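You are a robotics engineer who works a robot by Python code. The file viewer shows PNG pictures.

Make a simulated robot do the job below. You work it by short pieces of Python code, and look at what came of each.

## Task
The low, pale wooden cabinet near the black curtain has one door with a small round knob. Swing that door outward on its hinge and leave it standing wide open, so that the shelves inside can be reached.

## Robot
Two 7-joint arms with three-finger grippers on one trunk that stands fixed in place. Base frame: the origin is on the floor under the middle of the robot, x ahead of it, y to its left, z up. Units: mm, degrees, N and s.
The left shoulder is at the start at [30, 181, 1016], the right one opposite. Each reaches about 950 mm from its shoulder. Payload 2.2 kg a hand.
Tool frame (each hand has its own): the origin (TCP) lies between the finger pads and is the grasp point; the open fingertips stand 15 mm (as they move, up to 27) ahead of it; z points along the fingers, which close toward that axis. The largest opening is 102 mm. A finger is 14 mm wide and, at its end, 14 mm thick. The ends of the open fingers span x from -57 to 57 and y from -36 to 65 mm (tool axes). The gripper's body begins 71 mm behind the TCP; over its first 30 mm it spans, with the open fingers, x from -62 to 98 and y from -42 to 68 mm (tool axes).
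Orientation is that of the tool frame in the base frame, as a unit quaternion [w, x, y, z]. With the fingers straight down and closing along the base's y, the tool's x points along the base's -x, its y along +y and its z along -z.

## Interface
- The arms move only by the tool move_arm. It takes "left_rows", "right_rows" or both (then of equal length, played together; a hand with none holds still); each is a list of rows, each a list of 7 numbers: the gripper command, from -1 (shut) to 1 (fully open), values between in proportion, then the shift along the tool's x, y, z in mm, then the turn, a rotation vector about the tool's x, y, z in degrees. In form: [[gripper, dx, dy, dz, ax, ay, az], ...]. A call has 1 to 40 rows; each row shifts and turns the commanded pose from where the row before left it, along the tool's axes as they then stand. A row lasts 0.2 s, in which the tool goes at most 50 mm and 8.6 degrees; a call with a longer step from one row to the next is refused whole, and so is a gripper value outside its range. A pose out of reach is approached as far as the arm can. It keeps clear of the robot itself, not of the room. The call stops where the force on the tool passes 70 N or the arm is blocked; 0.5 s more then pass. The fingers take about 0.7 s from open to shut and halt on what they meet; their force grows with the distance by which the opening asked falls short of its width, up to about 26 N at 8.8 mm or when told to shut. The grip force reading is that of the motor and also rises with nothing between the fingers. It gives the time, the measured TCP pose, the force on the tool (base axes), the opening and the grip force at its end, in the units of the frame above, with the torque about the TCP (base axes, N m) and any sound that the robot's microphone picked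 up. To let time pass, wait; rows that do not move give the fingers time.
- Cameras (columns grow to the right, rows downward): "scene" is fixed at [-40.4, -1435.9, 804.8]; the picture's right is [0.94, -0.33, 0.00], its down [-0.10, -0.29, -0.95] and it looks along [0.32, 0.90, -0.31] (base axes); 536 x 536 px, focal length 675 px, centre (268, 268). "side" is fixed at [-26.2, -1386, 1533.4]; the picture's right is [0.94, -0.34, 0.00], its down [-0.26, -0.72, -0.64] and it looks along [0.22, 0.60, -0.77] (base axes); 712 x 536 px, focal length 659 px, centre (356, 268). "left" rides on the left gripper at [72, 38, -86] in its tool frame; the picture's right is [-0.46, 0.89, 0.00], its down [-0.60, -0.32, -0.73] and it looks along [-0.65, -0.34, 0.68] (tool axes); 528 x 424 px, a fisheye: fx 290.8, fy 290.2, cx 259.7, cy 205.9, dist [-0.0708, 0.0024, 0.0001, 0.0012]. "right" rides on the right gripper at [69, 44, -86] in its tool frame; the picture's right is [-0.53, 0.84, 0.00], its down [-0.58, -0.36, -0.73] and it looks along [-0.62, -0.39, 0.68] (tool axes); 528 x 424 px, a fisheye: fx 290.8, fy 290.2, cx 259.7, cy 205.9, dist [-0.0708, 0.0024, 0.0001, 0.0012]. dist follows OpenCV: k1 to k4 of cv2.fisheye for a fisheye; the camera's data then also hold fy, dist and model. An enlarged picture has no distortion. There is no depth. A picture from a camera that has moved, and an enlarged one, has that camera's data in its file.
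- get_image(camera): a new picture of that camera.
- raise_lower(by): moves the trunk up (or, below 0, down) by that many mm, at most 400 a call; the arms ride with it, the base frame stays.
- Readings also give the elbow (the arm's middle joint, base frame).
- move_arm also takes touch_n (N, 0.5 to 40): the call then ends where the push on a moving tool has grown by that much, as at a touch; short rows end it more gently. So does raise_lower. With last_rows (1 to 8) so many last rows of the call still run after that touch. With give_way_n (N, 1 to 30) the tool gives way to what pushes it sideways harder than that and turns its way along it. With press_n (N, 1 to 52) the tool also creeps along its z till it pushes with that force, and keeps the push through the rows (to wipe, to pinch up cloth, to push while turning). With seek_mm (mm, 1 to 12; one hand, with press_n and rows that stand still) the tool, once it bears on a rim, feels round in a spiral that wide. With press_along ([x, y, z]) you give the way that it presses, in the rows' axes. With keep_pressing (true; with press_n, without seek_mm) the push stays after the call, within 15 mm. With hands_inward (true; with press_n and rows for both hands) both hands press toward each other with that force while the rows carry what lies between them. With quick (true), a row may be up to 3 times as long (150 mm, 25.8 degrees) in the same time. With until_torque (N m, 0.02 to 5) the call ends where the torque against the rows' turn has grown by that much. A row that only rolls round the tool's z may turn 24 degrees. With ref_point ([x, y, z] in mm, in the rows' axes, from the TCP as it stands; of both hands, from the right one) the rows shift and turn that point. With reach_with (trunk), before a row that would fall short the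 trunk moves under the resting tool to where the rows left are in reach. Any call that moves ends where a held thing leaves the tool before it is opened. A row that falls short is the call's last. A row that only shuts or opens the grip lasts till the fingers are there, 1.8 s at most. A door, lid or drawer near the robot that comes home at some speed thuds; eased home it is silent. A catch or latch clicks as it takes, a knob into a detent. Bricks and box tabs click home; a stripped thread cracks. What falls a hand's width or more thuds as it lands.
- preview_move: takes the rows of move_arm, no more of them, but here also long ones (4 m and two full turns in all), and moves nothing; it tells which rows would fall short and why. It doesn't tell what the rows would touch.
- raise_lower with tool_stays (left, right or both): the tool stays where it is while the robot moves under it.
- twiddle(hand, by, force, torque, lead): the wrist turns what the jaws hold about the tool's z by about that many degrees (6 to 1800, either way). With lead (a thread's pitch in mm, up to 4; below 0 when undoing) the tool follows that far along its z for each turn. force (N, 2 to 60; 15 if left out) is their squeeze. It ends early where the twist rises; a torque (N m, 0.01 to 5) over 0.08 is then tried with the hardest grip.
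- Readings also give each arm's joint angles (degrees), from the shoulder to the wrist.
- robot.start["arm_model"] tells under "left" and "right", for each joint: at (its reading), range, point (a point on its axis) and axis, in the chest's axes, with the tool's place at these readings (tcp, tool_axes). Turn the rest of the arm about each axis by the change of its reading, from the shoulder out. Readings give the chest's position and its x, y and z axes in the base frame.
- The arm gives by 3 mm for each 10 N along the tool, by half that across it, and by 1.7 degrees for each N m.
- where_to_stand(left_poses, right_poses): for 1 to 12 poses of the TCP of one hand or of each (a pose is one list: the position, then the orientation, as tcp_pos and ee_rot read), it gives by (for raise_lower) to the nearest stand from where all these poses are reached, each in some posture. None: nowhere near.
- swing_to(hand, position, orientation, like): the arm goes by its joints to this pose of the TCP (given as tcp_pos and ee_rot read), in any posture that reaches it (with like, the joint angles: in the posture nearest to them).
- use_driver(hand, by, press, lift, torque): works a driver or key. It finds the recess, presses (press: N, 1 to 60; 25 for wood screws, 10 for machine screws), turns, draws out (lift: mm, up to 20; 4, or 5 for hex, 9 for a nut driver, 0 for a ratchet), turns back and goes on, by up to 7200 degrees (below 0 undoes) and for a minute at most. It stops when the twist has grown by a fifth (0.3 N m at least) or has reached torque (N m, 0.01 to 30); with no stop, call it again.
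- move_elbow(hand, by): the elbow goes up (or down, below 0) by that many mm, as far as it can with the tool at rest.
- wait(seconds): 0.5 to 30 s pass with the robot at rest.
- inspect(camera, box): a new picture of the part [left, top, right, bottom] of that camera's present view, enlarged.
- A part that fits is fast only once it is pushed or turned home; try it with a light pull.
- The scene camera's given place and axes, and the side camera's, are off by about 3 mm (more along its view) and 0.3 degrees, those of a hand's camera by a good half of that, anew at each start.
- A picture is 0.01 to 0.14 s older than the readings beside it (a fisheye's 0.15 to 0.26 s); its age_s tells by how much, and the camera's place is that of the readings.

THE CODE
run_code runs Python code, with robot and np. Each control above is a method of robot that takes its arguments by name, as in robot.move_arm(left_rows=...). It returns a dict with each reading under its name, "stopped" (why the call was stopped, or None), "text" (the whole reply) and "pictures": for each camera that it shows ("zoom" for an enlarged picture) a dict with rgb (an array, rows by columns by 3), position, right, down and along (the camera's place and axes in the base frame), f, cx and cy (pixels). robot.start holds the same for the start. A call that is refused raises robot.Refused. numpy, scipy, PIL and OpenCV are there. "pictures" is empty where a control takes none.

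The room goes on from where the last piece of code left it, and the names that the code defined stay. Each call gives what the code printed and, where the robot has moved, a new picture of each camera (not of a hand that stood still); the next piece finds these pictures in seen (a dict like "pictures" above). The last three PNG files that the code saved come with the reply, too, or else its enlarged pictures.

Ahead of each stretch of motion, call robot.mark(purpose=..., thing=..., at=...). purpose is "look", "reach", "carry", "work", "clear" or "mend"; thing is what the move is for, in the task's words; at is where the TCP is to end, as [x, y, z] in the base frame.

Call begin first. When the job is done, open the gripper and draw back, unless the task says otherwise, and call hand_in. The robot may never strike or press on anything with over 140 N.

Request:
begin()

```text
The code runs in /workdir/runs/start0.
time: 0.0
left_tcp_pos: [487.0, -88.0, 661.0]
left_ee_rot: [-0.001, 0.001, 1.0, 0.0]
left_force: [-0.3, -0.7, 0.3]
left_ft_torque: [0.0, -0.02, 0.0]
left_width: 100.2
left_grasp_force: 0.1
left_joint angles: [-24.5, 59.5, 15.6, 86.0, -35.5, 32.4, 56.9]
left_elbow: [349.6, 81.5, 1165.2]
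right_tcp_pos: [409.0, -575.0, 732.4]
right_ee_rot: [-0.001, 0.0, 1.0, 0.001]
right_force: [-0.3, 0.1, 0.8]
right_ft_torque: [-0.03, 0.01, 0.01]
right_width: 99.7
right_grasp_force: 0.1
right_joint angles: [45.6, 30.0, 11.9, 87.5, -22.8, 38.1, -29.1]
right_elbow: [202.4, -440.9, 1213.8]
trunk travel left (down, up): [-101.0, 439.0]
chest position: [4.2, -2.4, 1014.8]
chest axes: [[1.0, -0.0004, -0.0031], [0.0004, 1.0, 0.0023], [0.0031, -0.0023, 1.0]]
at 0 s; pictures: scene, right, left, side
```

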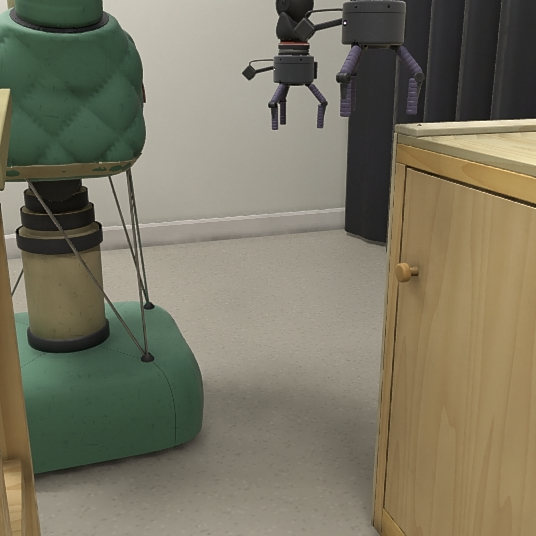

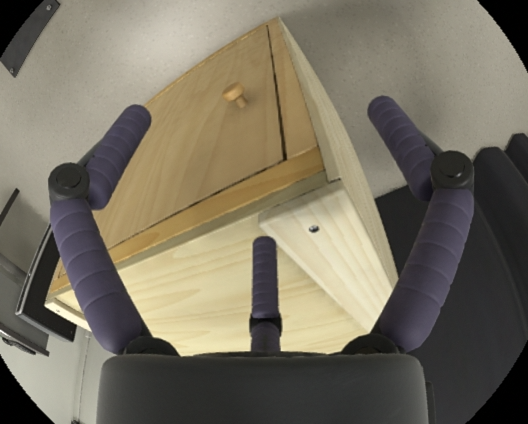

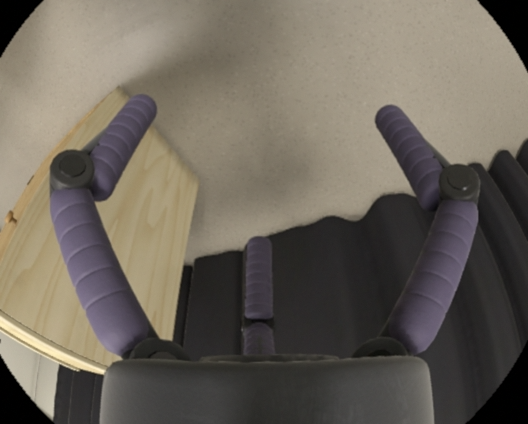

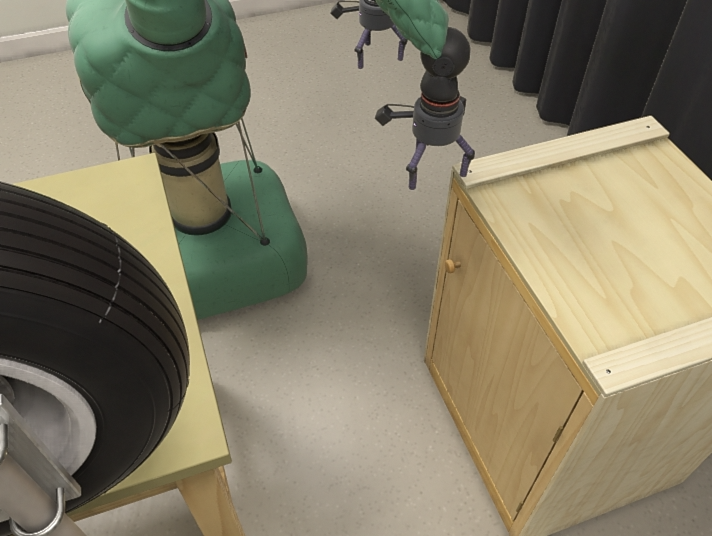

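```python
from PIL import Image
import json
S=robot.start
print(S.keys())
for k,v in S['pictures'].items():
    print(k,{a:b for a,b in v.items() if a!='rgb'})
print(json.dumps(S['arm_model'],default=str))
z1=robot.inspect(camera='scene',box=[365,225,455,315])
z2=robot.inspect(camera='side',box=[410,220,500,310])
z3=robot.inspect(camera='side',box=[470,350,656,536])
for i,z in enumerate([z1,z2,z3]):
    p=z['pictures']['zoom'];print({a:b for a,b in p.items() if a!='rgb'},p['rgb'].shape)
    Image.fromarray(p['rgb']).save(f'z{i}.png')
```

```text
dict_keys(['stopped', 'text', 'time', 'left_tcp_pos', 'left_ee_rot', 'left_force', 'left_ft_torque', 'left_width', 'left_grasp_force', 'left_joint angles', 'left_elbow', 'right_tcp_pos', 'right_ee_rot', 'right_force', 'right_ft_torque', 'right_width', 'right_grasp_force', 'right_joint angles', 'right_elbow', 'trunk travel left (down, up)', 'chest position', 'chest axes', 'pictures', 'arm_model'])
scene {'position': array([  -40.4, -1435.9,   804.8]), 'right': array([ 0.9424, -0.3345,  0.    ]), 'down': array([-0.103 , -0.2902, -0.9514]), 'along': array([ 0.3182,  0.8966, -0.308 ]), 'f': 675.0, 'cx': 268.0, 'cy': 268.0, 'age_s': 0.036}
right {'position': array([ 339.9, -531.8,  818.5]), 'right': array([ 5.339e-01,  8.456e-01, -8.000e-04]), 'down': array([ 0.5779, -0.3642,  0.7303]), 'along': array([ 0.6173, -0.3903, -0.683 ]), 'f': 290.8, 'cx': 259.7, 'cy': 205.9, 'fy': 290.2, 'dist': array([-0.0708,  0.0024,  0.0001,  0.0012]), 'model': 'fisheye', 'age_s': 0.184}
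left {'position': array([414.7, -50.1, 747.2]), 'right': array([ 0.4665,  0.8846, -0.001 ]), 'down': array([ 0.6048, -0.3181,  0.7301]), 'along': array([ 0.6454, -0.3412, -0.6834]), 'f': 290.8, 'cx': 259.7, 'cy': 205.9, 'fy': 290.2, 'dist': array([-0.0708,  0.0024,  0.0001,  0.0012]), 'model': 'fisheye', 'age_s': 0.23}
side {'position': array([  -26.2, -1386. ,  1533.4]), 'right': array([ 0.9411, -0.3382,  0.    ]), 'down': array([-0.2593, -0.7215, -0.642 ]), 'along': array([ 0.2171,  0.6042, -0.7667]), 'f': 658.8, 'cx': 356.0, 'cy': 268.0, 'age_s': 0.019}
{"left": {"at": [-24.54, 59.5, 15.64, 86.02, -35.45, 32.39, 56.86], "range": [[-129.0, 129.0], [-84.0, 118.0], [-26.0, 95.0], [2.0, 147.0], [-164.0, 164.0], [-115.0, 115.0], [-172.0, 172.0]], "point": [[27.3, 125.8, -156.2], [26.8, 183.6, 1.0], [173.2, 153.5, 113.8], [346.6, 83.1, 152.2], [412.0, 23.2, 76.0], [481.7, -83.1, -121.7], [482.0, -83.4, -191.7]], "axis": [[-0.0029, 0.3451, 0.9386], [0.4163, 0.8538, -0.3126], [0.4163, 0.8538, -0.3126], [0.4163, 0.8538, -0.3126], [-0.2964, 0.4525, 0.8411], [0.8377, 0.5461, 0.0014], [-0.0045, 0.0044, 1.0]], "slides": [false, false, false, false, false, false, false], "tcp": [482.7, -84.1, -350.2], "tool_axes": [[-1.0, 0.0007, -0.0046], [0.0007, 1.0, -0.0044], [0.0045, -0.0044, -1.0]]}, "right": {"at": [45.62, 29.99, 11.94, 87.49, -22.83, 38.06, -29.08], "range": [[-129.0, 129.0], [-84.0, 118.0], [-26.0, 95.0], [2.0, 147.0], [-164.0, 164.0], [-115.0, 115.0], [-172.0, 172.0]], "point": [[27.3, -121.8, -155.6], [26.8, -178.9, 1.8], [91.9, -297.0, 131.7], [198.9, -438.8, 201.7], [275.8, -498.5, 136.9], [403.3, -569.7, -47.2], [403.7, -570.0, -117.2]], "axis": [[0.0029, 0.3407, -0.9402], [0.714, 0.6576, 0.2405], [0.714, 0.6576, 0.2405], [0.714, 0.6576, 0.2405], [0.5428, -0.3027, -0.7834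], [0.4864, 0.8737, -0.0006], [0.0052, -0.0036, -1.0]], "slides": [false, false, false, false, false, false, false], "tcp": [404.5, -570.5, -275.7], "tool_axes": [[-1.0, 0.0004, -0.0052], [0.0004, 1.0, -0.0036], [0.0052, -0.0036, -1.0]]}}
{'position': array([  -40.4, -1435.9,   804.8]), 'right': array([ 0.9424, -0.3345,  0.    ]), 'down': array([-0.103 , -0.2902, -0.9514]), 'along': array([ 0.3182,  0.8966, -0.308 ]), 'f': 4019.9, 'cx': -577.7, 'cy': 256.1, 'age_s': 0.036} (536, 536, 3)
{'position': array([  -26.2, -1386. ,  1533.4]), 'right': array([ 0.9411, -0.3382,  0.    ]), 'down': array([-0.2593, -0.7215, -0.642 ]), 'along': array([ 0.2171,  0.6042, -0.7667]), 'f': 3923.8, 'cx': -233.6, 'cy': 285.9, 'age_s': 0.019} (536, 712, 3)
{'position': array([  -26.2, -1386. ,  1533.4]), 'right': array([ 0.9411, -0.3382,  0.    ]), 'down': array([-0.2593, -0.7215, -0.642 ]), 'along': array([ 0.2171,  0.6042, -0.7667]), 'f': 1898.6, 'cx': -240.5, 'cy': -236.3, 'age_s': 0.019} (536, 712, 3)
at 0 s; pictures: z0.png, z1.png, z2.png
```

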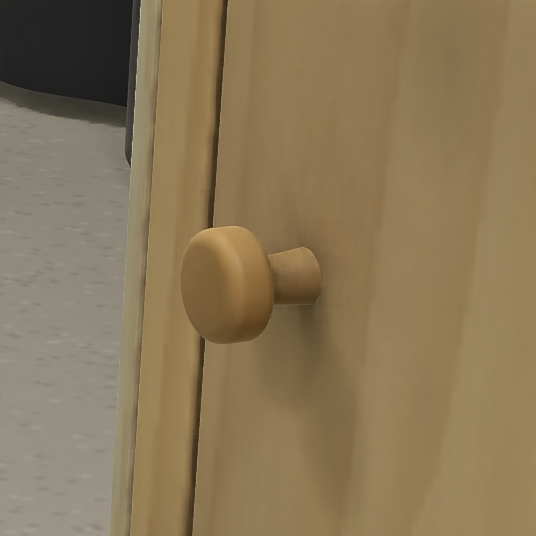

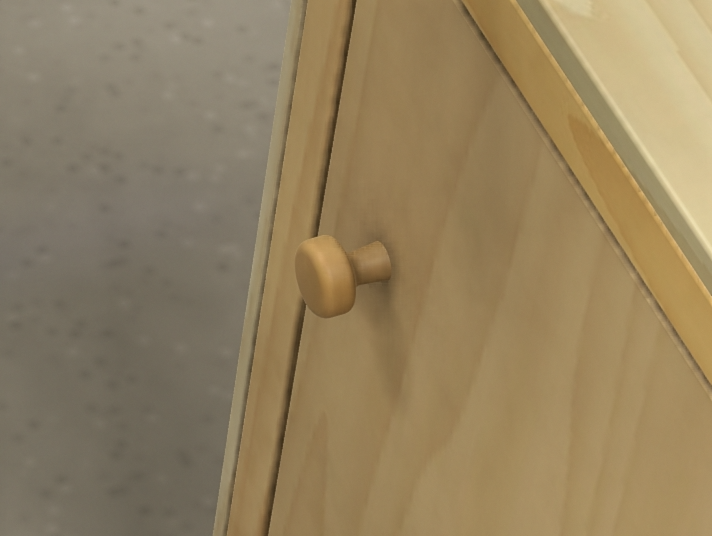

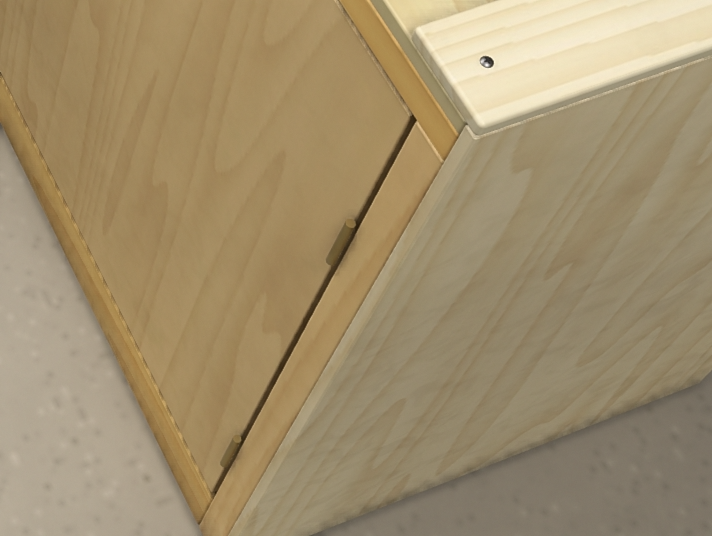

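```python
import cv2
from scipy.spatial.transform import Rotation as Rot
def ray(p,u,v):
    if p.get('model')=='fisheye':
        K=np.array([[p['f'],0,p['cx']],[0,p['fy'],p['cy']],[0,0,1.]])
        x,y=cv2.fisheye.undistortPoints(np.array([[[u,v]]],float),K,np.array(p['dist'],float))[0,0]
    else:
        x=(u-p['cx'])/p['f'];y=(v-p['cy'])/p['f']
    d=np.array(p['along'])+x*np.array(p['right'])+y*np.array(p['down'])
    return np.array(p['position'],float),d/np.linalg.norm(d)
def tri(*rs):
    A=np.zeros((3,3));b=np.zeros(3)
    for o,d in rs:
        M=np.eye(3)-np.outer(d,d);A+=M;b+=M@o
    x=np.linalg.solve(A,b)
    return x.round(1),[round(float(np.linalg.norm(np.cross(x-o,d))),1) for o,d in rs]
def onz(r,z):
    o,d=r;return (o+d*(z-o[2])/d[2]).round(1)
def proj(p,X):
    X=np.array(X,float)-p['position'];c=np.array([X@p['right'],X@p['down'],X@p['along']])
    if p.get('model')=='fisheye':
        K=np.array([[p['f'],0,p['cx']],[0,p['fy'],p['cy']],[0,0,1.]])
        return cv2.fisheye.projectPoints(c.reshape(1,1,3),np.zeros(3),np.zeros(3),K,np.array(p['dist'],float))[0][0,0]
    return np.array([p['cx']+p['f']*c[0]/c[2],p['cy']+p['f']*c[1]/c[2]])
P=S['pictures']
Z=[z['pictures']['zoom'] for z in (z1,z2,z3)]
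print('knob head',tri(ray(Z[0],227,285),ray(Z[1],326,276),ray(P['right'],233,92)))
print('knob base',tri(ray(Z[0],308,275),ray(Z[1],381,260),ray(P['right'],242,104)))
print('door top free',tri(ray(P['scene'],406,166),ray(P['side'],459,197),ray(P['right'],285,160)))
z4=robot.inspect(camera='right',box=[180,50,360,210])
z5=robot.inspect(camera='right',box=[20,210,160,340])
z6=robot.inspect(camera='side',box=[400,140,540,260])
for i,z in enumerate([z4,z5,z6]):
    p=z['pictures']['zoom'];Z.append(p);print({a:b for a,b in p.items() if a!='rgb'},p['rgb'].shape)
    Image.fromarray(p['rgb']).save(f'z{i}.png')
```

```text
knob head (array([ 446.7, -635.2,  500.8]), [2.2, 2.2, 3.5])
knob base (array([ 467.5, -635.8,  501.1]), [3.2, 2.5, 4.4])
door top free (array([ 469.5, -588.1,  645.1]), [1.6, 3.6, 4.6])
{'position': array([ 339.9, -531.8,  818.5]), 'right': array([ 5.339e-01,  8.456e-01, -8.000e-04]), 'down': array([ 0.5779, -0.3642,  0.7303]), 'along': array([ 0.6173, -0.3903, -0.683 ]), 'f': 711.6, 'cx': 230.4, 'cy': 490.0, 'age_s': 0.184} (528, 528, 3)
{'position': array([ 339.9, -531.8,  818.5]), 'right': array([ 5.339e-01,  8.456e-01, -8.000e-04]), 'down': array([ 0.5779, -0.3642,  0.7303]), 'along': array([ 0.6173, -0.3903, -0.683 ]), 'f': 506.0, 'cx': 710.2, 'cy': 61.0, 'age_s': 0.184} (528, 528, 3)
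{'position': array([  -26.2, -1386. ,  1533.4]), 'right': array([ 0.9411, -0.3382,  0.    ]), 'down': array([-0.2593, -0.7215, -0.642 ]), 'along': array([ 0.2171,  0.6042, -0.7667]), 'f': 2942.9, 'cx': -153.2, 'cy': 571.7, 'age_s': 0.019} (536, 712, 3)
at 0 s; pictures: z0.png, z1.png, z2.png
```

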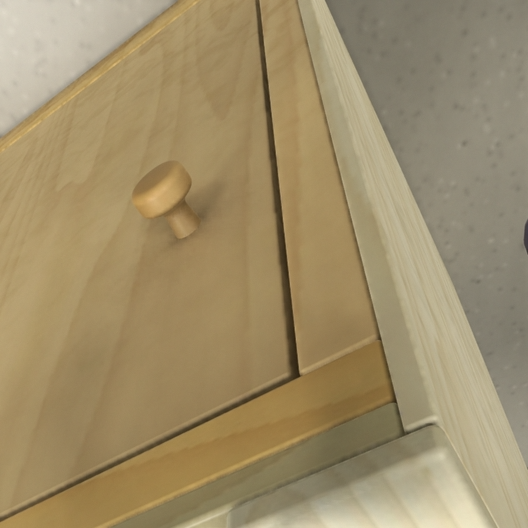

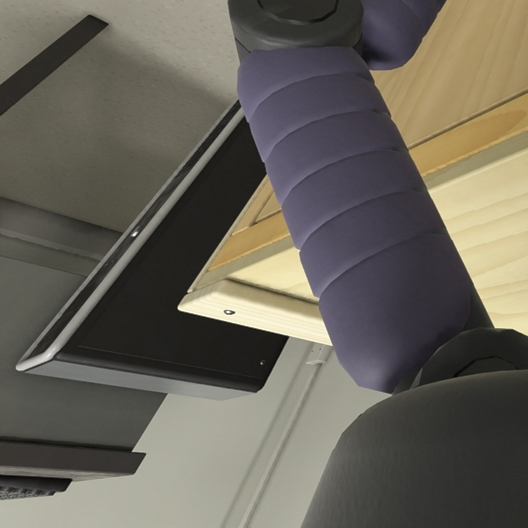

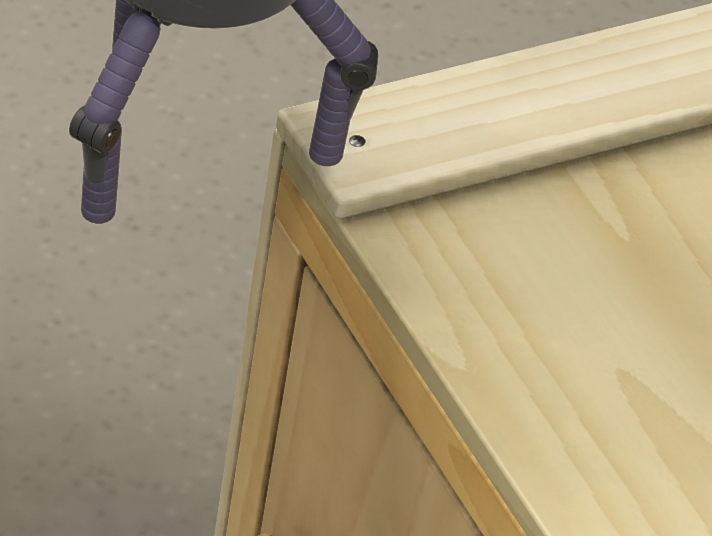

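```python
print('knob head',tri(ray(Z[0],227,285),ray(Z[1],326,276),ray(Z[3],162,189)))
print('knob base',tri(ray(Z[0],308,275),ray(Z[1],381,260),ray(Z[3],186,229)))
print('door top free gap',tri(ray(P['scene'],406,166),ray(Z[5],304,261),ray(Z[3],297,376)))
print('screw1',tri(ray(Z[5],357,141),ray(P['right'],314,229),ray(P['scene'],419,125)))
print('screw2',tri(ray(Z[2],487,62),ray(Z[4],229,312)))
print('corner2',tri(ray(Z[2],477,135),ray(Z[4],178,309)))
for z in (643,646,649):
    print('door top hinge',onz(ray(Z[2],415,119),z), onz(ray(Z[5],304,261),z))
print('floor corners',onz(ray(P['side'],426,360),0),onz(ray(P['scene'],374,526),0),onz(ray(P['right'],279,17),0),onz(ray(P['left'],119,87),0))
# hinge on plane x=..
def onx(r,x):
    o,d=r;return (o+d*(x-o[0])/d[0]).round(1)
for x in (455,460,465,470,475):
    print(x,onx(ray(Z[2],351,222),x),onx(ray(Z[2],331,262),x),onx(ray(Z[2],238,438),x),onx(ray(Z[2],225,464),x),onx(ray(Z[2],213,494),x))
print('table',tri(ray(P['side'],154,153),ray(P['scene'],9,90)))
for z in (700,750,760,800):
    print(z,onz(ray(P['side'],154,153),z),onz(ray(P['side'],230,457),z),onz(ray(P['side'],0,184),z))
```

```text
knob head (array([ 447. , -634.5,  500.3]), [2.3, 2.1, 3.8])
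knob base (array([ 467.9, -635.7,  501.1]), [2.8, 2.2, 3.6])
door top free gap (array([ 469.4, -588.1,  644. ]), [2.1, 1.4, 3.4])
screw1 (array([ 490.1, -581.9,  700.5]), [1.6, 3.5, 2.3])
screw2 (array([  487.4, -1039.8,   701. ]), [1.3, 1.3])
corner2 (array([  464.2, -1071.6,   697.8]), [1.3, 1.3])
door top hinge [  469.3 -1032.2   643. ] [ 471.5 -586.2  643. ]
door top hinge [  467.6 -1033.4   646. ] [ 469.8 -588.9  646. ]
door top hinge [  465.9 -1034.6   649. ] [ 468.2 -591.6  649. ]
floor corners [ 476.8 -548.9    0. ] [ 471.  -557.4    0. ] [ 469.1 -551.9    0. ] [ 467.4 -551.6    0. ]
455 [  455.  -1037.    542.8] [  455.  -1037.6   492.5] [  455.  -1037.    211.8] [  455.  -1037.4   162.3] [  455.  -1040.2   107.8]
460 [  460.  -1033.4   532.5] [  460.  -1034.    481.7] [  460.  -1033.3   198.1] [  460.  -1033.8   148.1] [  460.  -1036.6    93. ]
465 [  465.  -1029.8   522.2] [  465.  -1030.3   470.8] [  465.  -1029.7   184.4] [  465.  -1030.1   133.8] [  465.  -1033.     78.2]
470 [  470.  -1026.2   511.9] [  470.  -1026.7   460. ] [  470.  -1026.1   170.7] [  470.  -1026.5   119.6] [  470.  -1029.4    63.4]
475 [  475.  -1022.5   501.6] [  475.  -1023.1   449.2] [  475.  -1022.4   156.9] [  475.  -1022.9   105.3] [  475.  -1025.8    48.6]
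table (array([ -56.7, -388.8,  750.5]), [0.8, 0.8])
700 [ -59.5 -324.5  700. ] [ -58.9 -981.2  700. ] [-340.6 -316.4  700. ]
750 [ -57.5 -388.1  750. ] [  -56.9 -1005.5   750. ] [-321.8 -380.6  750. ]
760 [ -57.1 -400.9  760. ] [  -56.5 -1010.3   760. ] [-318.  -393.4  760. ]
800 [ -55.5 -451.8  800. ] [  -55.  -1029.7   800. ] [-302.9 -444.7  800. ]
at 0 s; pictures: none, as the robot has not moved
```

```python
from scipy.optimize import least_squares
AM=S['arm_model']['right']
def fk(q,chest=(4.2,-2.4,1014.8)):
    R=np.eye(3);t=np.zeros(3);pts=[]
    for i in range(7):
        p=np.array(AM['point'][i]);a=np.array(AM['axis'][i]);a/=np.linalg.norm(a)
        pts.append(R@p+t)
        Ri=Rot.from_rotvec(a*np.radians(q[i]-AM['at'][i])).as_matrix()
        t=t+R@(p-Ri@p);R=R@Ri
    C=np.array(S['chest axes']).T
    tcp=C@(R@np.array(AM['tcp'])+t)+chest
    return tcp,C@R@np.array(AM['tool_axes']).T,np.array([C@p+chest for p in pts])
print(fk(AM['at']))
lo=np.array(AM['range'])[:,0];hi=np.array(AM['range'])[:,1]
def ik(p,R,q0,dz=0):
    ch=np.array([4.2,-2.4,1014.8+dz])
    def f(q):
        t,M,_=fk(q,ch)
        return np.r_[t-p,300*Rot.from_matrix(M@R.T).as_rotvec(),0.01*(q-q0)]
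    r=least_squares(f,np.clip(q0,lo+1,hi-1),bounds=(lo,hi))
    return r.x,np.linalg.norm(r.fun[:6]),fk(r.x,ch)[2]
def quat(R):
    x,y,z,w=Rot.from_matrix(R).as_quat();return [w,x,y,z]
def mat(q): return Rot.from_quat([q[1],q[2],q[3],q[0]]).as_matrix()
def Rz(a): return Rot.from_euler('z',a,degrees=True).as_matrix()
def Ry(a): return Rot.from_euler('y',a,degrees=True).as_matrix()
Rdown=np.diag([-1.,1,-1])
def ori(yaw,pitch,roll=0):
    # pitch: degrees below the horizontal
    return Rz(yaw)@Ry(-(90-pitch))@Rdown@Rz(roll)
print(ori(0,0).round(2))
H=np.array([464.,-1031,0]);K0=np.array([447.,-635,500.5])
def door(p,th): return H+Rz(th)@(np.array(p)-H)
q0=np.array(AM['at'])
for dz in (0,-100):
  for pitch in (0,15,30):
    for yaw in (0,-15):
        out=[];q=q0.copy()
        for th in range(0,61,10):
            R=ori(yaw+th,pitch);p=door(K0,th)-8*R[:,2]
            q,e,pts=ik(p,R,q,dz);out.append((th,round(e),int(pts[5][0]),int(q[5])))
        print(dz,pitch,yaw,out)
```

```text
(array([ 407.61713, -572.42769,  736.5339 ]), array([[-1.00001596e+00,  7.88840000e-04,  2.09856000e-03],
       [ 8.11960000e-04,  1.00000812e+00, -1.30208000e-03],
       [-2.09908000e-03, -1.30124000e-03, -1.00002440e+00]]), array([[  30.96892, -123.85304,  858.83523],
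       [  30.93402, -181.31486, 1016.10545],
       [  96.38947, -299.73967, 1145.53201],
       [ 203.54975, -441.74347, 1214.87417],
       [ 280.22499, -501.32519, 1149.69847],
       [ 407.1258 , -572.15276,  965.03946],
       [ 407.30868, -572.29192,  895.03753]]))
[[-0.  0.  1.]
 [ 0.  1.  0.]
 [-1.  0. -0.]]
0 0 0 [(0, 0, 210, -78), (10, 3, 145, -87), (20, 33, 85, -95), (30, 74, 35, -101), (40, 125, 0, -107), (50, 184, -23, -110), (60, 248, -30, -112)]
0 0 -15 [(0, 0, 218, -77), (10, 0, 142, -82), (20, 0, 76, -89), (30, 38, 20, -96), (40, 90, -22, -101), (50, 150, -50, -104), (60, 217, -64, -106)]
0 15 0 [(0, 0, 218, -64), (10, 0, 153, -72), (20, 0, 97, -87), (30, 41, 49, -94), (40, 91, 13, -99), (50, 148, -7, -102), (60, 210, -14, -103)]
0 15 -15 [(0, 0, 226, -64), (10, 0, 150, -68), (20, 0, 85, -74), (30, 5, 30, -89), (40, 57, -10, -94), (50, 117, -37, -97), (60, 182, -49, -99)]
0 30 0 [(0, 0, 242, -49), (10, 0, 176, -56), (20, 0, 120, -67), (30, 8, 73, -87), (40, 56, 36, -92), (50, 110, 13, -94), (60, 169, 4, -95)]
0 30 -15 [(0, 0, 249, -48), (10, 0, 174, -52), (20, 0, 108, -58), (30, 0, 53, -70), (40, 25, 11, -87), (50, 82, -15, -90), (60, 145, -28, -91)]
-100 0 0 [(0, 0, 210, 79), (10, 0, 145, 86), (20, 0, 90, 97), (30, 26, 41, 109), (40, 81, 2, 114), (50, 145, -20, 114), (60, 214, -29, 114)]
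-100 0 -15 [(0, 0, 218, -80), (10, 0, 142, -83), (20, 0, 76, -88), (30, 0, 22, -99), (40, 44, -21, -108), (50, 108, -51, -112), (60, 179, -67, -114)]
-100 15 0 [(0, 0, 218, -65), (10, 0, 153, -71), (20, 0, 97, -81), (30, 0, 53, -99), (40, 51, 15, -107), (50, 112, -8, -111), (60, 178, -16, -112)]
-100 15 -15 [(0, 0, 226, -65), (10, 0, 150, -68), (20, 0, 85, -74), (30, 0, 30, -84), (40, 15, -11, -102), (50, 79, -39, -105), (60, 149, -53, -107)]
-100 30 0 [(0, 0, 242, -48), (10, 0, 176, -56), (20, 0, 120, -66), (30, 0, 73, -80), (40, 20, 37, -101), (50, 78, 12, -103), (60, 140, 2, -104)]
-100 30 -15 [(0, 0, 249, -48), (10, 0, 174, -52), (20, 0, 108, -58), (30, 0, 53, -68), (40, 0, 10, -86), (50, 48, -18, -98), (60, 115, -32, -99)]
at 0 s; pictures: none, as the robot has not moved
```

```python
from scipy.spatial.transform import Slerp
np.set_printoptions(suppress=True,precision=1,linewidth=160)
def rows_from(p0,R0,poses,grips):
    rows=[];p=np.array(p0,float);R=R0
    for (pn,Rn),g in zip(poses,grips):
        rows.append([float(g)]+list(map(float,R.T@(pn-p)))+list(map(float,np.degrees(Rot.from_matrix(R.T@Rn).as_rotvec()))))
        p=np.array(pn,float);R=Rn
    return rows
def slerp(Ra,Rb,s): return Slerp([0,1],Rot.from_matrix([Ra,Rb]))(float(np.clip(s,0,1))).as_matrix()
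def bez(ps,s):
    ps=[np.array(p,float) for p in ps]
    while len(ps)>1: ps=[a*(1-s)+b*s for a,b in zip(ps,ps[1:])]
    return ps[0]
def ease(n,a=2,b=2):
    v=np.ones(n)
    for i in range(a): v[i]=min(v[i],(i+1)/(a+1))
    for i in range(b): v[-1-i]=min(v[-1-i],(i+1)/(b+1))
    return np.cumsum(v)/v.sum()
def tilt(yaw,pitch): return Rz(yaw)@Ry(-(90-pitch))@Rz(-yaw)@Rdown
p0=np.array(S['right_tcp_pos']);R0=mat(S['right_ee_rot'])
Rg=ori(-8,15,0);pg=K0-13*Rg[:,2];ppre=pg-55*Rg[:,2]
DZ=-90
pa=ppre-[0,0,DZ]
print(pg,ppre,pa)
poses=[(bez([p0,[375,-595,700],pa],s),slerp(R0,Rg,s)) for s in ease(14)]
q=q0.copy()
for p,R in poses:
    q,e,pts=ik(p,R,q);print(p,q,round(e),pts[3],pts[5])
qa=q.copy()
for name,qs in (('cont',qa),('flip',qa*[1,1,1,1,1,-1,1]+[0,0,0,0,180*-np.sign(qa[4]),0,180*-np.sign(qa[6])])):
    q=qs.copy();print(name)
    for th in range(0,31,10):
        q,e,pts=ik(door(pg,th),Rz(th)@Rg,q,DZ);print(th,q,round(e),pts[3],pts[5])
print('push');q=q0.copy()
for th in range(25,106,10):
    s=(th-25)/75
    p=door([464+40,-1031+385-35*s,630],th)
    q,e,pts=ik(p,tilt(-70-15*s,75-40*s),q,DZ);print(th,p,q,round(e),pts[3],pts[5])
rows=rows_from(p0,R0,poses,np.linspace(1,0.1,14))
print(robot.preview_move(right_rows=rows)['text'])
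```

```text
[ 434.6 -633.3  503.9] [ 382.  -625.9  518.1] [ 382.  -625.9  608.1]
[ 407.1 -576.1  730.6] [ 46.6  30.1  12.2  87.8 -21.2  35.6 -31. ] 0 [ 201.  -444.9 1212.6] [ 399.3 -576.   958.9]
[ 403.6 -578.4  726.6] [ 48.4  28.6  13.1  90.2 -17.6  29.8 -35.1] 0 [ 191.6 -447.3 1216.1] [ 379.2 -577.   953.8]
[ 398.8 -582.   719.9] [ 51.3  27.   14.3  93.2  -8.   21.7 -45.6] 0 [ 179.  -451.8 1218.2] [ 349.8 -578.4  943.1]
[ 394.6 -585.7  712.5] [ 54.3  24.6  18.6  93.6  11.9  15.4 -66.6] 0 [ 167.4 -455.8 1214.7] [ 321.7 -579.8  929. ]
[ 390.9 -589.5  704.2] [ 57.3  16.   36.8  83.8  39.4  15.2 -95.2] 0 [ 151.5 -448.2 1198.8] [ 295.  -581.2  911.4]
[ 387.8 -593.6  695.1] [  60.3    8.8   53.8   72.4   59.2   19.1 -115.7] 0 [ 135.9 -436.  1175.8] [ 270.  -582.6  890.6]
[ 385.2 -597.7  685.1] [  63.3    5.6   65.1   63.8   72.8   24.3 -129.8] 0 [ 124.1 -428.3 1152.1] [ 247.  -584.   866.6]
[ 383.3 -602.   674.4] [  66.1    5.7   72.    57.    82.6   30.3 -140. ] 0 [ 115.8 -426.  1128. ] [ 226.3 -585.5  839.6]
[ 381.9 -606.5  662.8] [  68.6    8.3   76.    51.4   89.7   36.8 -147.5] 0 [ 110.  -428.  1102.9] [ 208.  -587.1  809.8]
[ 381.  -611.1  650.3] [  70.8   12.9   77.8   46.3   95.    43.6 -153. ] 0 [ 105.8 -432.7 1075.7] [ 192.4 -588.8  777.4]
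[ 380.8 -615.9  637.1] [  72.7   19.2   77.9   41.2   98.8   50.5 -156.8] 0 [ 102.9 -438.7 1045.7] [ 179.7 -590.7  742.7]
[ 381.1 -620.8  623. ] [  74.2   26.9   76.4   36.   101.7   57.3 -159.3] 0 [ 100.9 -444.5 1012.6] [ 170.  -592.9  705.9]
[ 381.6 -624.2  613.2] [  75.1   32.8   74.5   32.5  103.2   61.7 -160.3] 0 [ 100.1 -447.6  988.7] [ 165.2 -594.4  680.4]
[ 382.  -625.9  608.1] [  75.4   35.9   73.4   30.7  104.    63.9 -160.7] 0 [  99.9 -448.8  976.2] [ 163.4 -595.2  667.3]
cont
0 [  70.4   43.8   67.5   26.1  106.8   60.  -158.9] 0 [ 128.1 -449.   862.3] [ 216.  -602.6  563.1]
10 [  78.6   47.1   61.1   25.7   89.2   69.2 -152.6] 0 [  90.8 -471.5  855.1] [ 145.4 -652.2  563.1]
20 [  85.1   56.5   49.1   21.    74.6   80.2 -146.1] 0 [  58.7 -492.3  830.3] [  84.4 -713.2  563.1]
30 [  89.6   76.8   23.5   13.8   64.1   94.3 -138. ] 0 [  33.  -509.5  776.5] [  35.  -784.   563.1]
flip
0 [ 70.4  43.8  67.5  26.1 -73.1 -60.1  21.1] 0 [ 128.1 -449.   862.2] [ 216.  -602.6  563. ]
10 [ 78.6  47.1  61.1  25.7 -90.8 -69.2  27.4] 0 [  90.8 -471.5  855. ] [ 145.4 -652.2  563. ]
20 [  85.1   56.5   49.    21.  -105.4  -80.2   33.9] 0 [  58.7 -492.3  830.1] [  84.4 -713.3  563. ]
30 [  89.7   76.9   23.4   13.8 -115.9  -94.3   42. ] 0 [  33.  -509.5  776.3] [  35. -784.  563.]
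push
25 [ 337.5 -665.2  630. ] [ 56.2  24.5  18.9  88.9 -42.   20.8 -21. ] 0 [ 160.9 -459.9 1122.7] [ 317.3 -609.6  850.7]
35 [ 278.6 -696.5  630. ] [ 63.2  17.9  27.1  88.3 -54.   13.5 -14.9] 0 [ 128.8 -460.3 1126. ] [ 254.1 -621.   844.3]
45 [ 226.6 -737.1  630. ] [ 70.   12.7  37.3  81.4 -63.1   8.2 -11.6] 0 [ 102.3 -459.8 1115.7] [ 199.3 -642.   836. ]
55 [ 183.  -785.4  630. ] [ 76.   11.5  44.7  71.7 -67.6   4.  -11.6] 0 [  82.7 -463.9 1095.6] [ 154.5 -671.3  825.9]
65 [ 148.9 -839.9  630. ] [ 80.4  14.9  47.3  61.4 -69.5   0.9 -12.9] 0 [  69.3 -476.1 1068.4] [ 120.7 -707.5  814.1]
75 [ 125.  -898.8  630. ] [ 83.3  22.6  44.8  51.4 -70.3  -0.8 -14. ] 0 [  61.1 -495.  1035. ] [  98.6 -749.2  800.7]
85 [ 111.8 -960.   630. ] [ 84.7  34.3  36.3  42.9 -71.   -1.1 -14.4] 0 [  58.  -519.   995.6] [  88.6 -794.6  785.9]
95 [  109.5 -1021.9   630. ] [ 84.9  52.3  16.1  39.3 -71.3   0.1 -14.8] 0 [  60.5 -546.6  950.5] [  90.6 -842.   769.7]
105 [  117.8 -1082.3   630. ] [ 84.2  83.8 -11.5  17.8 -10.8  12.1 -76.4] 7 [  68.8 -546.6  835.9] [ 103.5 -882.4  752.8]
every row is in reach
at 0 s; pictures: scene, side
```

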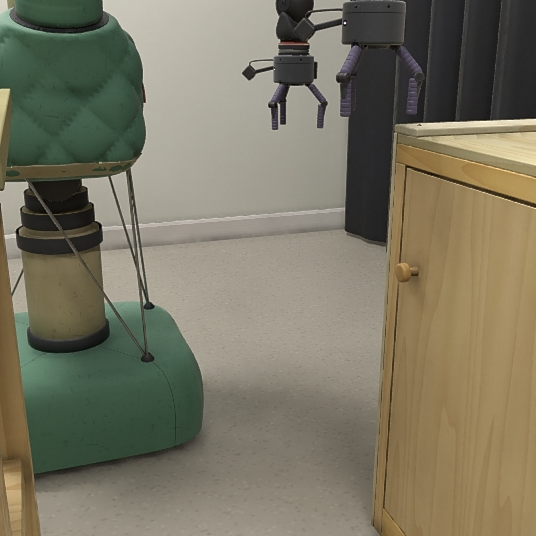

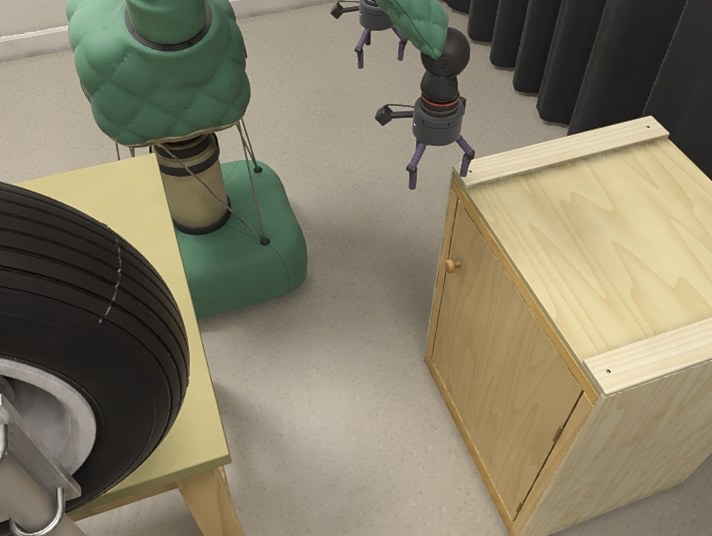

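```python
Rg=ori(-5,16,12);pg=K0-13*Rg[:,2];ppre=pg-50*Rg[:,2];pa=ppre-[0,0,DZ]
n=13
poses=[(bez([p0,[380,-600,695],pa],s),slerp(R0,Rg,s)) for s in ease(n)]
rows=rows_from(p0,R0,poses,np.linspace(0.93,0.15,n))
print(np.abs(np.array(rows)).max(0))
pv=robot.preview_move(right_rows=rows)['text'];print(pv)
def show(r):
    print(r['stopped']);print('\n'.join(l for l in r['text'].splitlines() if not l.startswith('left')))
if 'every row' in pv:
    robot.mark(purpose='reach',thing='knob of the cabinet door',at=list(map(float,pg)))
    r=robot.move_arm(right_rows=rows);show(r)
    if r['stopped'] is None and np.linalg.norm(np.array(r['right_tcp_pos'])-pa)<10:
        r=robot.raise_lower(by=max(DZ,r['trunk travel left (down, up)'][0]+1));show(r)
```

```text
[ 0.9 11.3  7.4  8.3  0.4  6.7  1.3]
every row is in reach
None
time: 4.2
right_tcp_pos: [385.3, -626.5, 609.9]
right_ee_rot: [0.601, 0.119, 0.789, 0.034]
right_force: [-0.1, -0.6, 0.1]
right_ft_torque: [0.01, 0.0, 0.0]
right_width: 55.9
right_grasp_force: 0.1
right_joint angles: [75.2, 38.6, 59.2, 45.8, 102.6, 64.7, -152.3]
right_elbow: [106.3, -482.8, 994.6]
right joints allow a turn about the tool's z of: [330.0, -20.0]
trunk travel left (down, up): [-101.0, 439.0]
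chest position: [3.4, -1.8, 1014.1]
chest axes: [[1.0, 0.0, -0.0025], [0.0, 1.0, 0.0025], [0.0025, -0.0025, 1.0]]
None
time: 5.8
right_tcp_pos: [387.4, -627.2, 522.0]
right_ee_rot: [0.601, 0.119, 0.789, 0.034]
right_force: [0.4, -1.2, 0.1]
right_ft_torque: [0.02, 0.01, 0.0]
right_width: 55.9
right_grasp_force: 0.1
right_joint angles: [75.2, 39.0, 58.1, 46.7, 102.9, 64.7, -152.6]
right_elbow: [106.9, -484.3, 908.0]
trunk travel left (down, up): [-11.0, 529.0]
chest position: [2.4, -3.7, 925.5]
chest axes: [[1.0, 0.0, -0.0025], [0.0, 1.0, 0.0025], [0.0025, -0.0025, 1.0]]
at 6 s; pictures: scene, right, left, side
```

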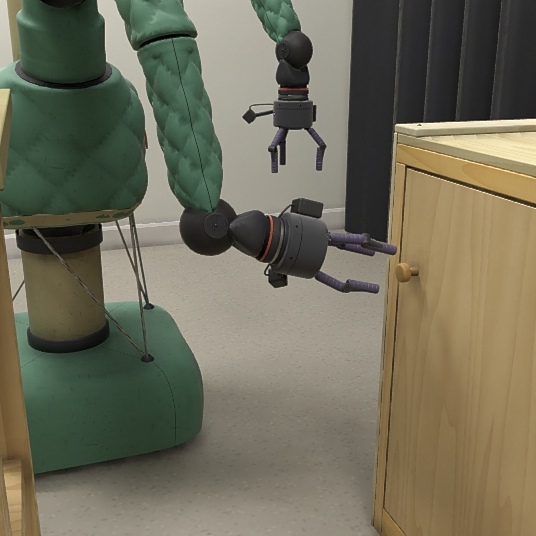

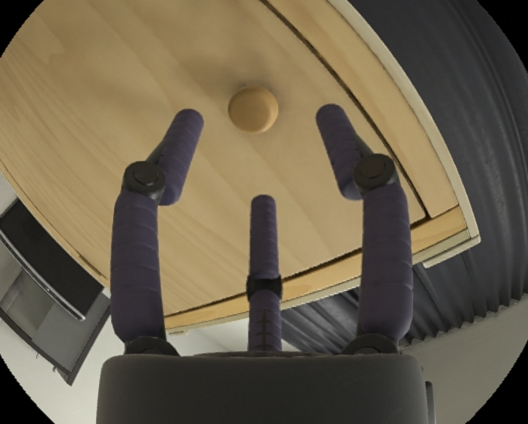

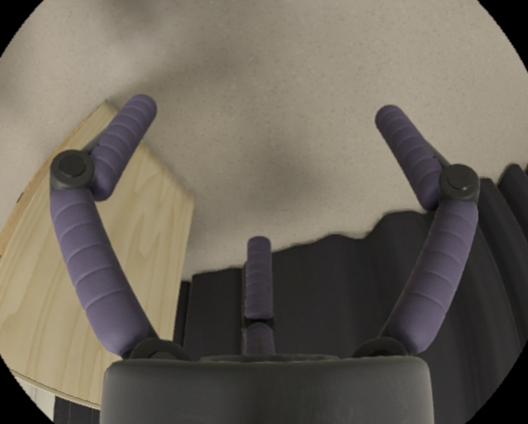

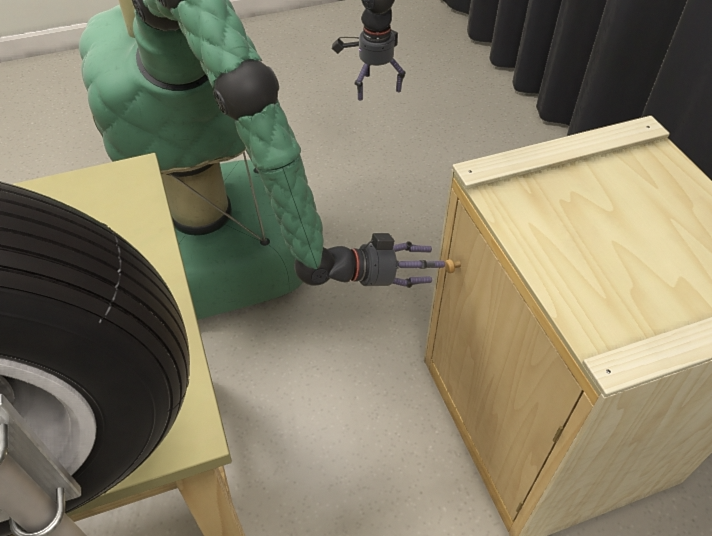

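```python
za=robot.inspect(camera='right',box=[160,50,360,250])['pictures']['zoom']
zb=robot.inspect(camera='scene',box=[320,205,440,325])['pictures']['zoom']
zc=robot.inspect(camera='side',box=[360,220,480,310])['pictures']['zoom']
pc=np.array(r['right_tcp_pos']);Rc=mat(r['right_ee_rot'])
for i,z in enumerate((za,zb,zc)):
    im=z['rgb'].copy()
    for X in [K0,K0+[22,0,0]]:
        u=proj(z,X);cv2.drawMarker(im,(int(round(u[0])),int(round(u[1]))),(255,0,0),cv2.MARKER_CROSS,9,1);print(i,u)
    for a in (90,210,330):
        X=pc+Rc@[35*np.cos(np.radians(a)),35*np.sin(np.radians(a)),25]
        u=proj(z,X);cv2.drawMarker(im,(int(round(u[0])),int(round(u[1]))),(0,255,0),cv2.MARKER_CROSS,9,1)
    Image.fromarray(im).save(f'z{i}.png')
```

```text
0 [253.2 201.1]
0 [274.5 173.2]
1 [364.6 302.9]
1 [424.5 295.7]
2 [531.  281.7]
2 [588.9 265.2]
at 6 s; pictures: z0.png, z1.png, z2.png
```

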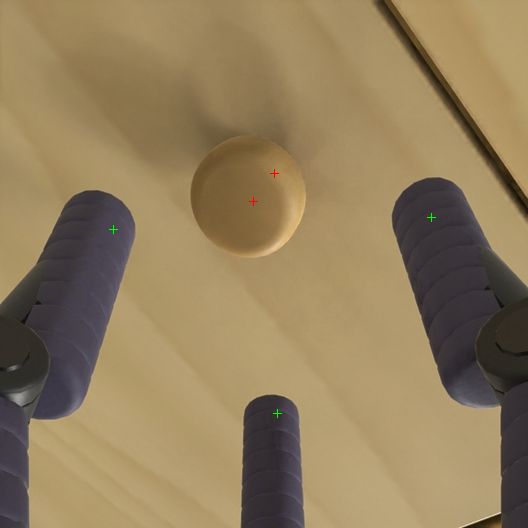

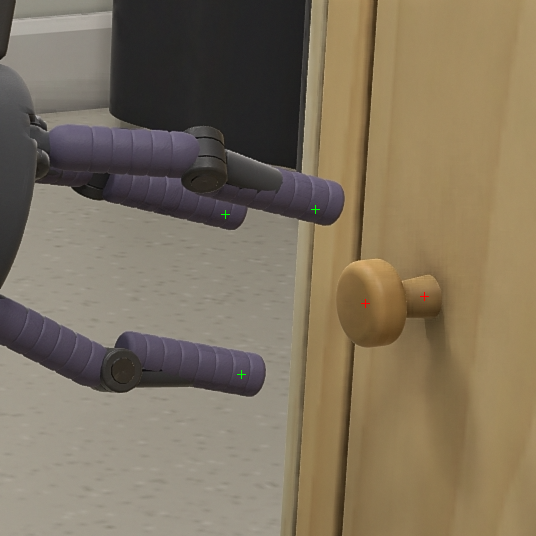

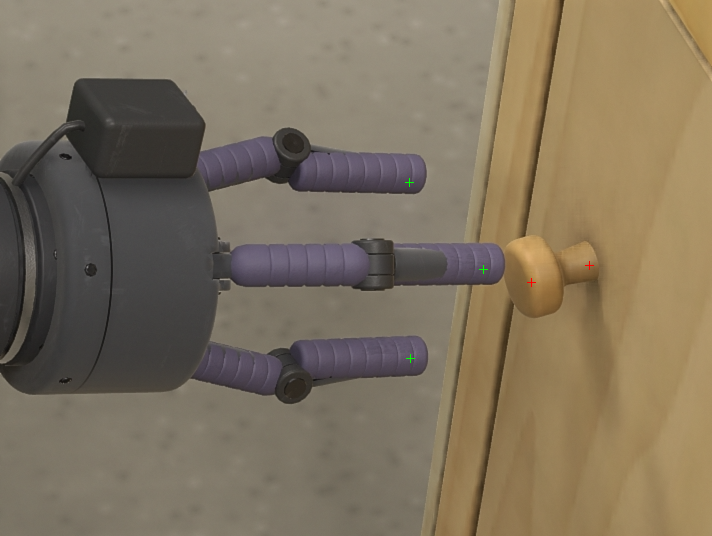

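```python
k_fix=tri(ray(zb,371,303),ray(zc,534,276));print(k_fix)
k_hand=tri(ray(za,248,196.5),ray(Z[3],162,189));print(k_hand)
k_all=tri(ray(zb,371,303),ray(zc,534,276),ray(za,248,196.5));print(k_all)
tips=[tri(ray(zb,243,210),ray(zc,423,173)),tri(ray(zb,339,203),ray(zc,500,263)),tri(ray(zb,262,376),ray(zc,424,356))]
for t in tips: print(t,Rc.T@(t[0]-pc))
c=np.mean([t[0] for t in tips],0);print('tips centre',c,Rc.T@(c-pc))
for k in (k_fix,k_hand,k_all): print(Rc.T@(k[0]-pc))
print('corner',tri(ray(seen['right'],429,218),ray(Z[3],297,376)))
# overlay finger end circles in the hand camera
im=za['rgb'].copy()
for zt,col in ((25,(0,255,0)),(29,(255,0,0))):
  for a in (90,210,330):
    for b in np.radians(np.arange(0,360,10)):
        X=pc+Rc@[36*np.cos(np.radians(a))+7*np.cos(b),36*np.sin(np.radians(a))+7*np.sin(b),zt]
        u=proj(za,X);cv2.circle(im,(int(round(u[0])),int(round(u[1]))),1,col,-1)
Image.fromarray(im).save('z0.png')
```

```text
(array([ 450.1, -632.4,  499.3]), [0.6, 0.6])
(array([ 443.7, -634. ,  498.6]), [0.2, 0.2])
(array([ 448.8, -634.8,  500. ]), [0.6, 1.7, 1.7])
(array([ 423.2, -593.9,  522.4]), [0.7, 0.7]) [-1.7 37.6 31.2]
(array([ 422.7, -654.5,  541.7]), [1.0, 1.0]) [-33.6 -17.4  30.8]
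(array([ 407.2, -640. ,  482. ]), [1.0, 1.0]) [ 29.8 -17.4  31.1]
tips centre [ 417.7 -629.5  515.4] [-1.8  1.  31. ]
[ 4.6 -0.3 66.7]
[ 6.5 -2.9 60.9]
[ 3.7 -2.7 65.5]
corner (array([ 466.4, -587.9,  642.3]), [0.5, 0.5])
at 6 s; pictures: z0.png
```

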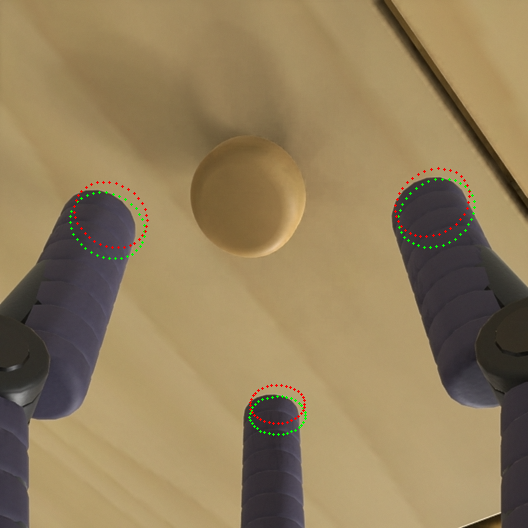

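```python
K1=pc+Rc@[6.4,-2,61.5];print(K1)
d=np.array([6.4,-2,46.5])
robot.mark(purpose='reach',thing='knob of the cabinet door',at=list(map(float,pc+Rc@d)))
w=np.array([0.2,0.3,0.25,0.17,0.08]);wl=np.array([0.4,0.4,0.2,0,0])
rows=[[g,d[0]*b,d[1]*b,d[2]*a,0,0,0] for g,a,b in zip([0.15,0.1,0.05,0,-0.05],w,wl)]+[[-1,0,0,0,0,0,0]]
r=robot.move_arm(right_rows=rows);show(r)
zb=robot.inspect(camera='scene',box=[340,205,460,325])['pictures']['zoom']
zc=robot.inspect(camera='side',box=[380,220,500,310])['pictures']['zoom']
```

```text
[ 444.4 -633.2  498.7]
None
time: 8.3
right_tcp_pos: [430.1, -632.5, 503.8]
right_ee_rot: [0.602, 0.118, 0.789, 0.036]
right_force: [1.0, -0.9, 4.4]
right_ft_torque: [-0.01, -0.06, 0.0]
right_width: 25.6
right_grasp_force: 25.4
right_joint angles: [71.3, 46.3, 54.2, 41.0, 105.1, 62.1, -150.6]
right_elbow: [129.0, -477.4, 881.0]
right joints allow a turn about the tool's z of: [330.0, -30.0]
trunk travel left (down, up): [-11.0, 529.0]
chest position: [2.4, -3.5, 925.6]
chest axes: [[1.0, 0.0, -0.0025], [0.0, 1.0, 0.0022], [0.0025, -0.0022, 1.0]]
at 8 s; pictures: scene, right, side, 018_zoom.png, 019_zoom.png
```

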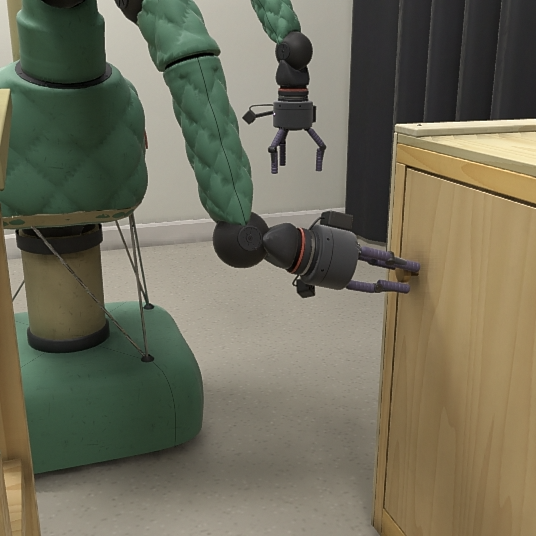

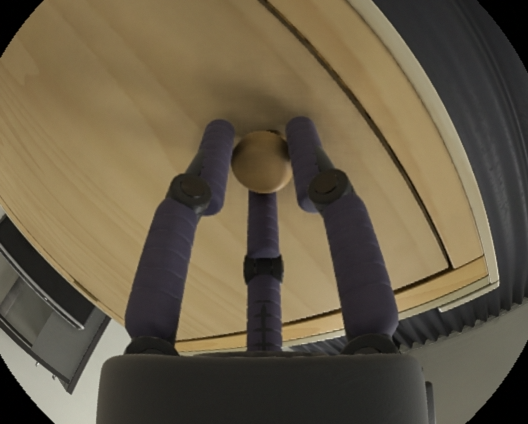

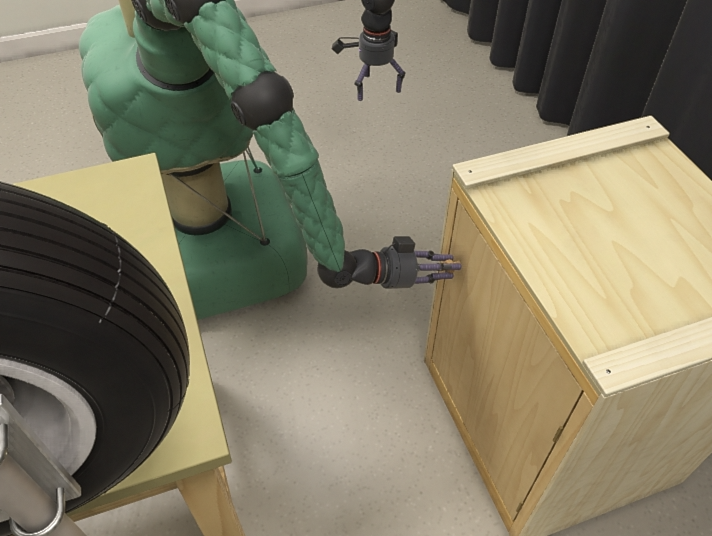

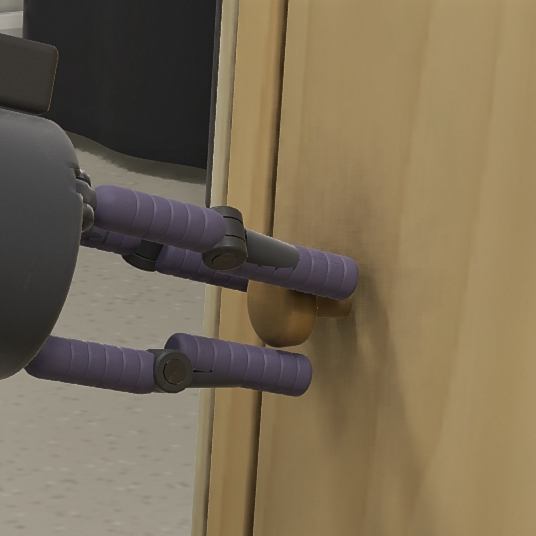

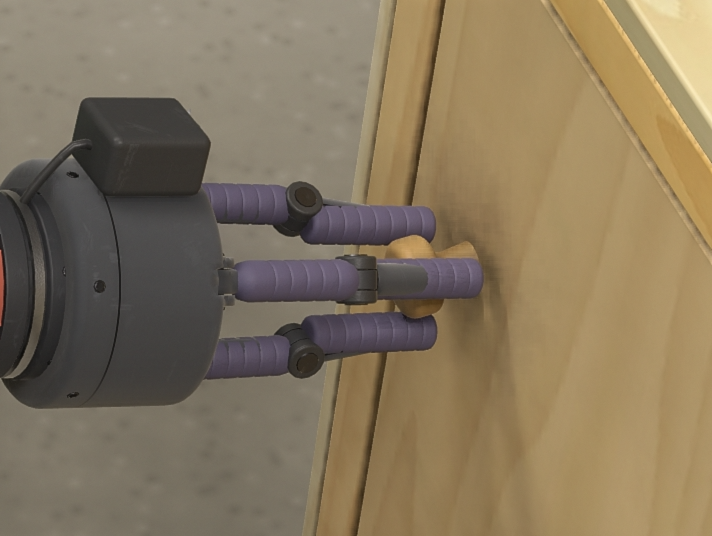

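```python
H=np.array([460.5,-1031,0])
pc=np.array(r['right_tcp_pos']);Rc=mat(r['right_ee_rot']);pgrip=pc.copy();Rgrip=Rc.copy()
ths=np.cumsum([0.4,0.6,0.8,1.2,1.6,2,2,2,2,2,2,2,2,1.6,1.2,0.6]);print(ths[-1])
poses=[(door(pc+[0,0,0.5],t),Rz(t)@Rc) for t in ths]
rows=rows_from(pc,Rc,poses,[-1]*len(poses))
pv=robot.preview_move(right_rows=rows)['text'];print(pv,poses[-1][0])
if 'every row' in pv:
    robot.mark(purpose='work',thing='cabinet door, pulled by its knob',at=list(map(float,poses[-1][0])))
    r=robot.move_arm(right_rows=rows,give_way_n=10);show(r)
```

```text
24.000000000000004
every row is in reach [ 270.6 -679.3  504.3]
None
time: 12.1
right_tcp_pos: [269.9, -680.4, 504.4]
right_ee_rot: [0.582, -0.05, 0.795, 0.16]
right_force: [2.9, -5.0, 2.8]
right_ft_torque: [0.03, -0.24, 0.07]
right_width: 24.8
right_grasp_force: 26.0
right_joint angles: [87.3, 64.3, 32.3, 27.6, 67.3, 85.8, -134.0]
right_elbow: [43.4, -518.3, 829.2]
right joints allow a turn about the tool's z of: [310.0, -40.0]
trunk travel left (down, up): [-11.0, 529.0]
chest position: [2.2, -4.2, 925.5]
chest axes: [[1.0, 0.0, -0.0023], [0.0, 1.0, 0.003], [0.0023, -0.003, 1.0]]
at 12 s; pictures: scene, right, side
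```

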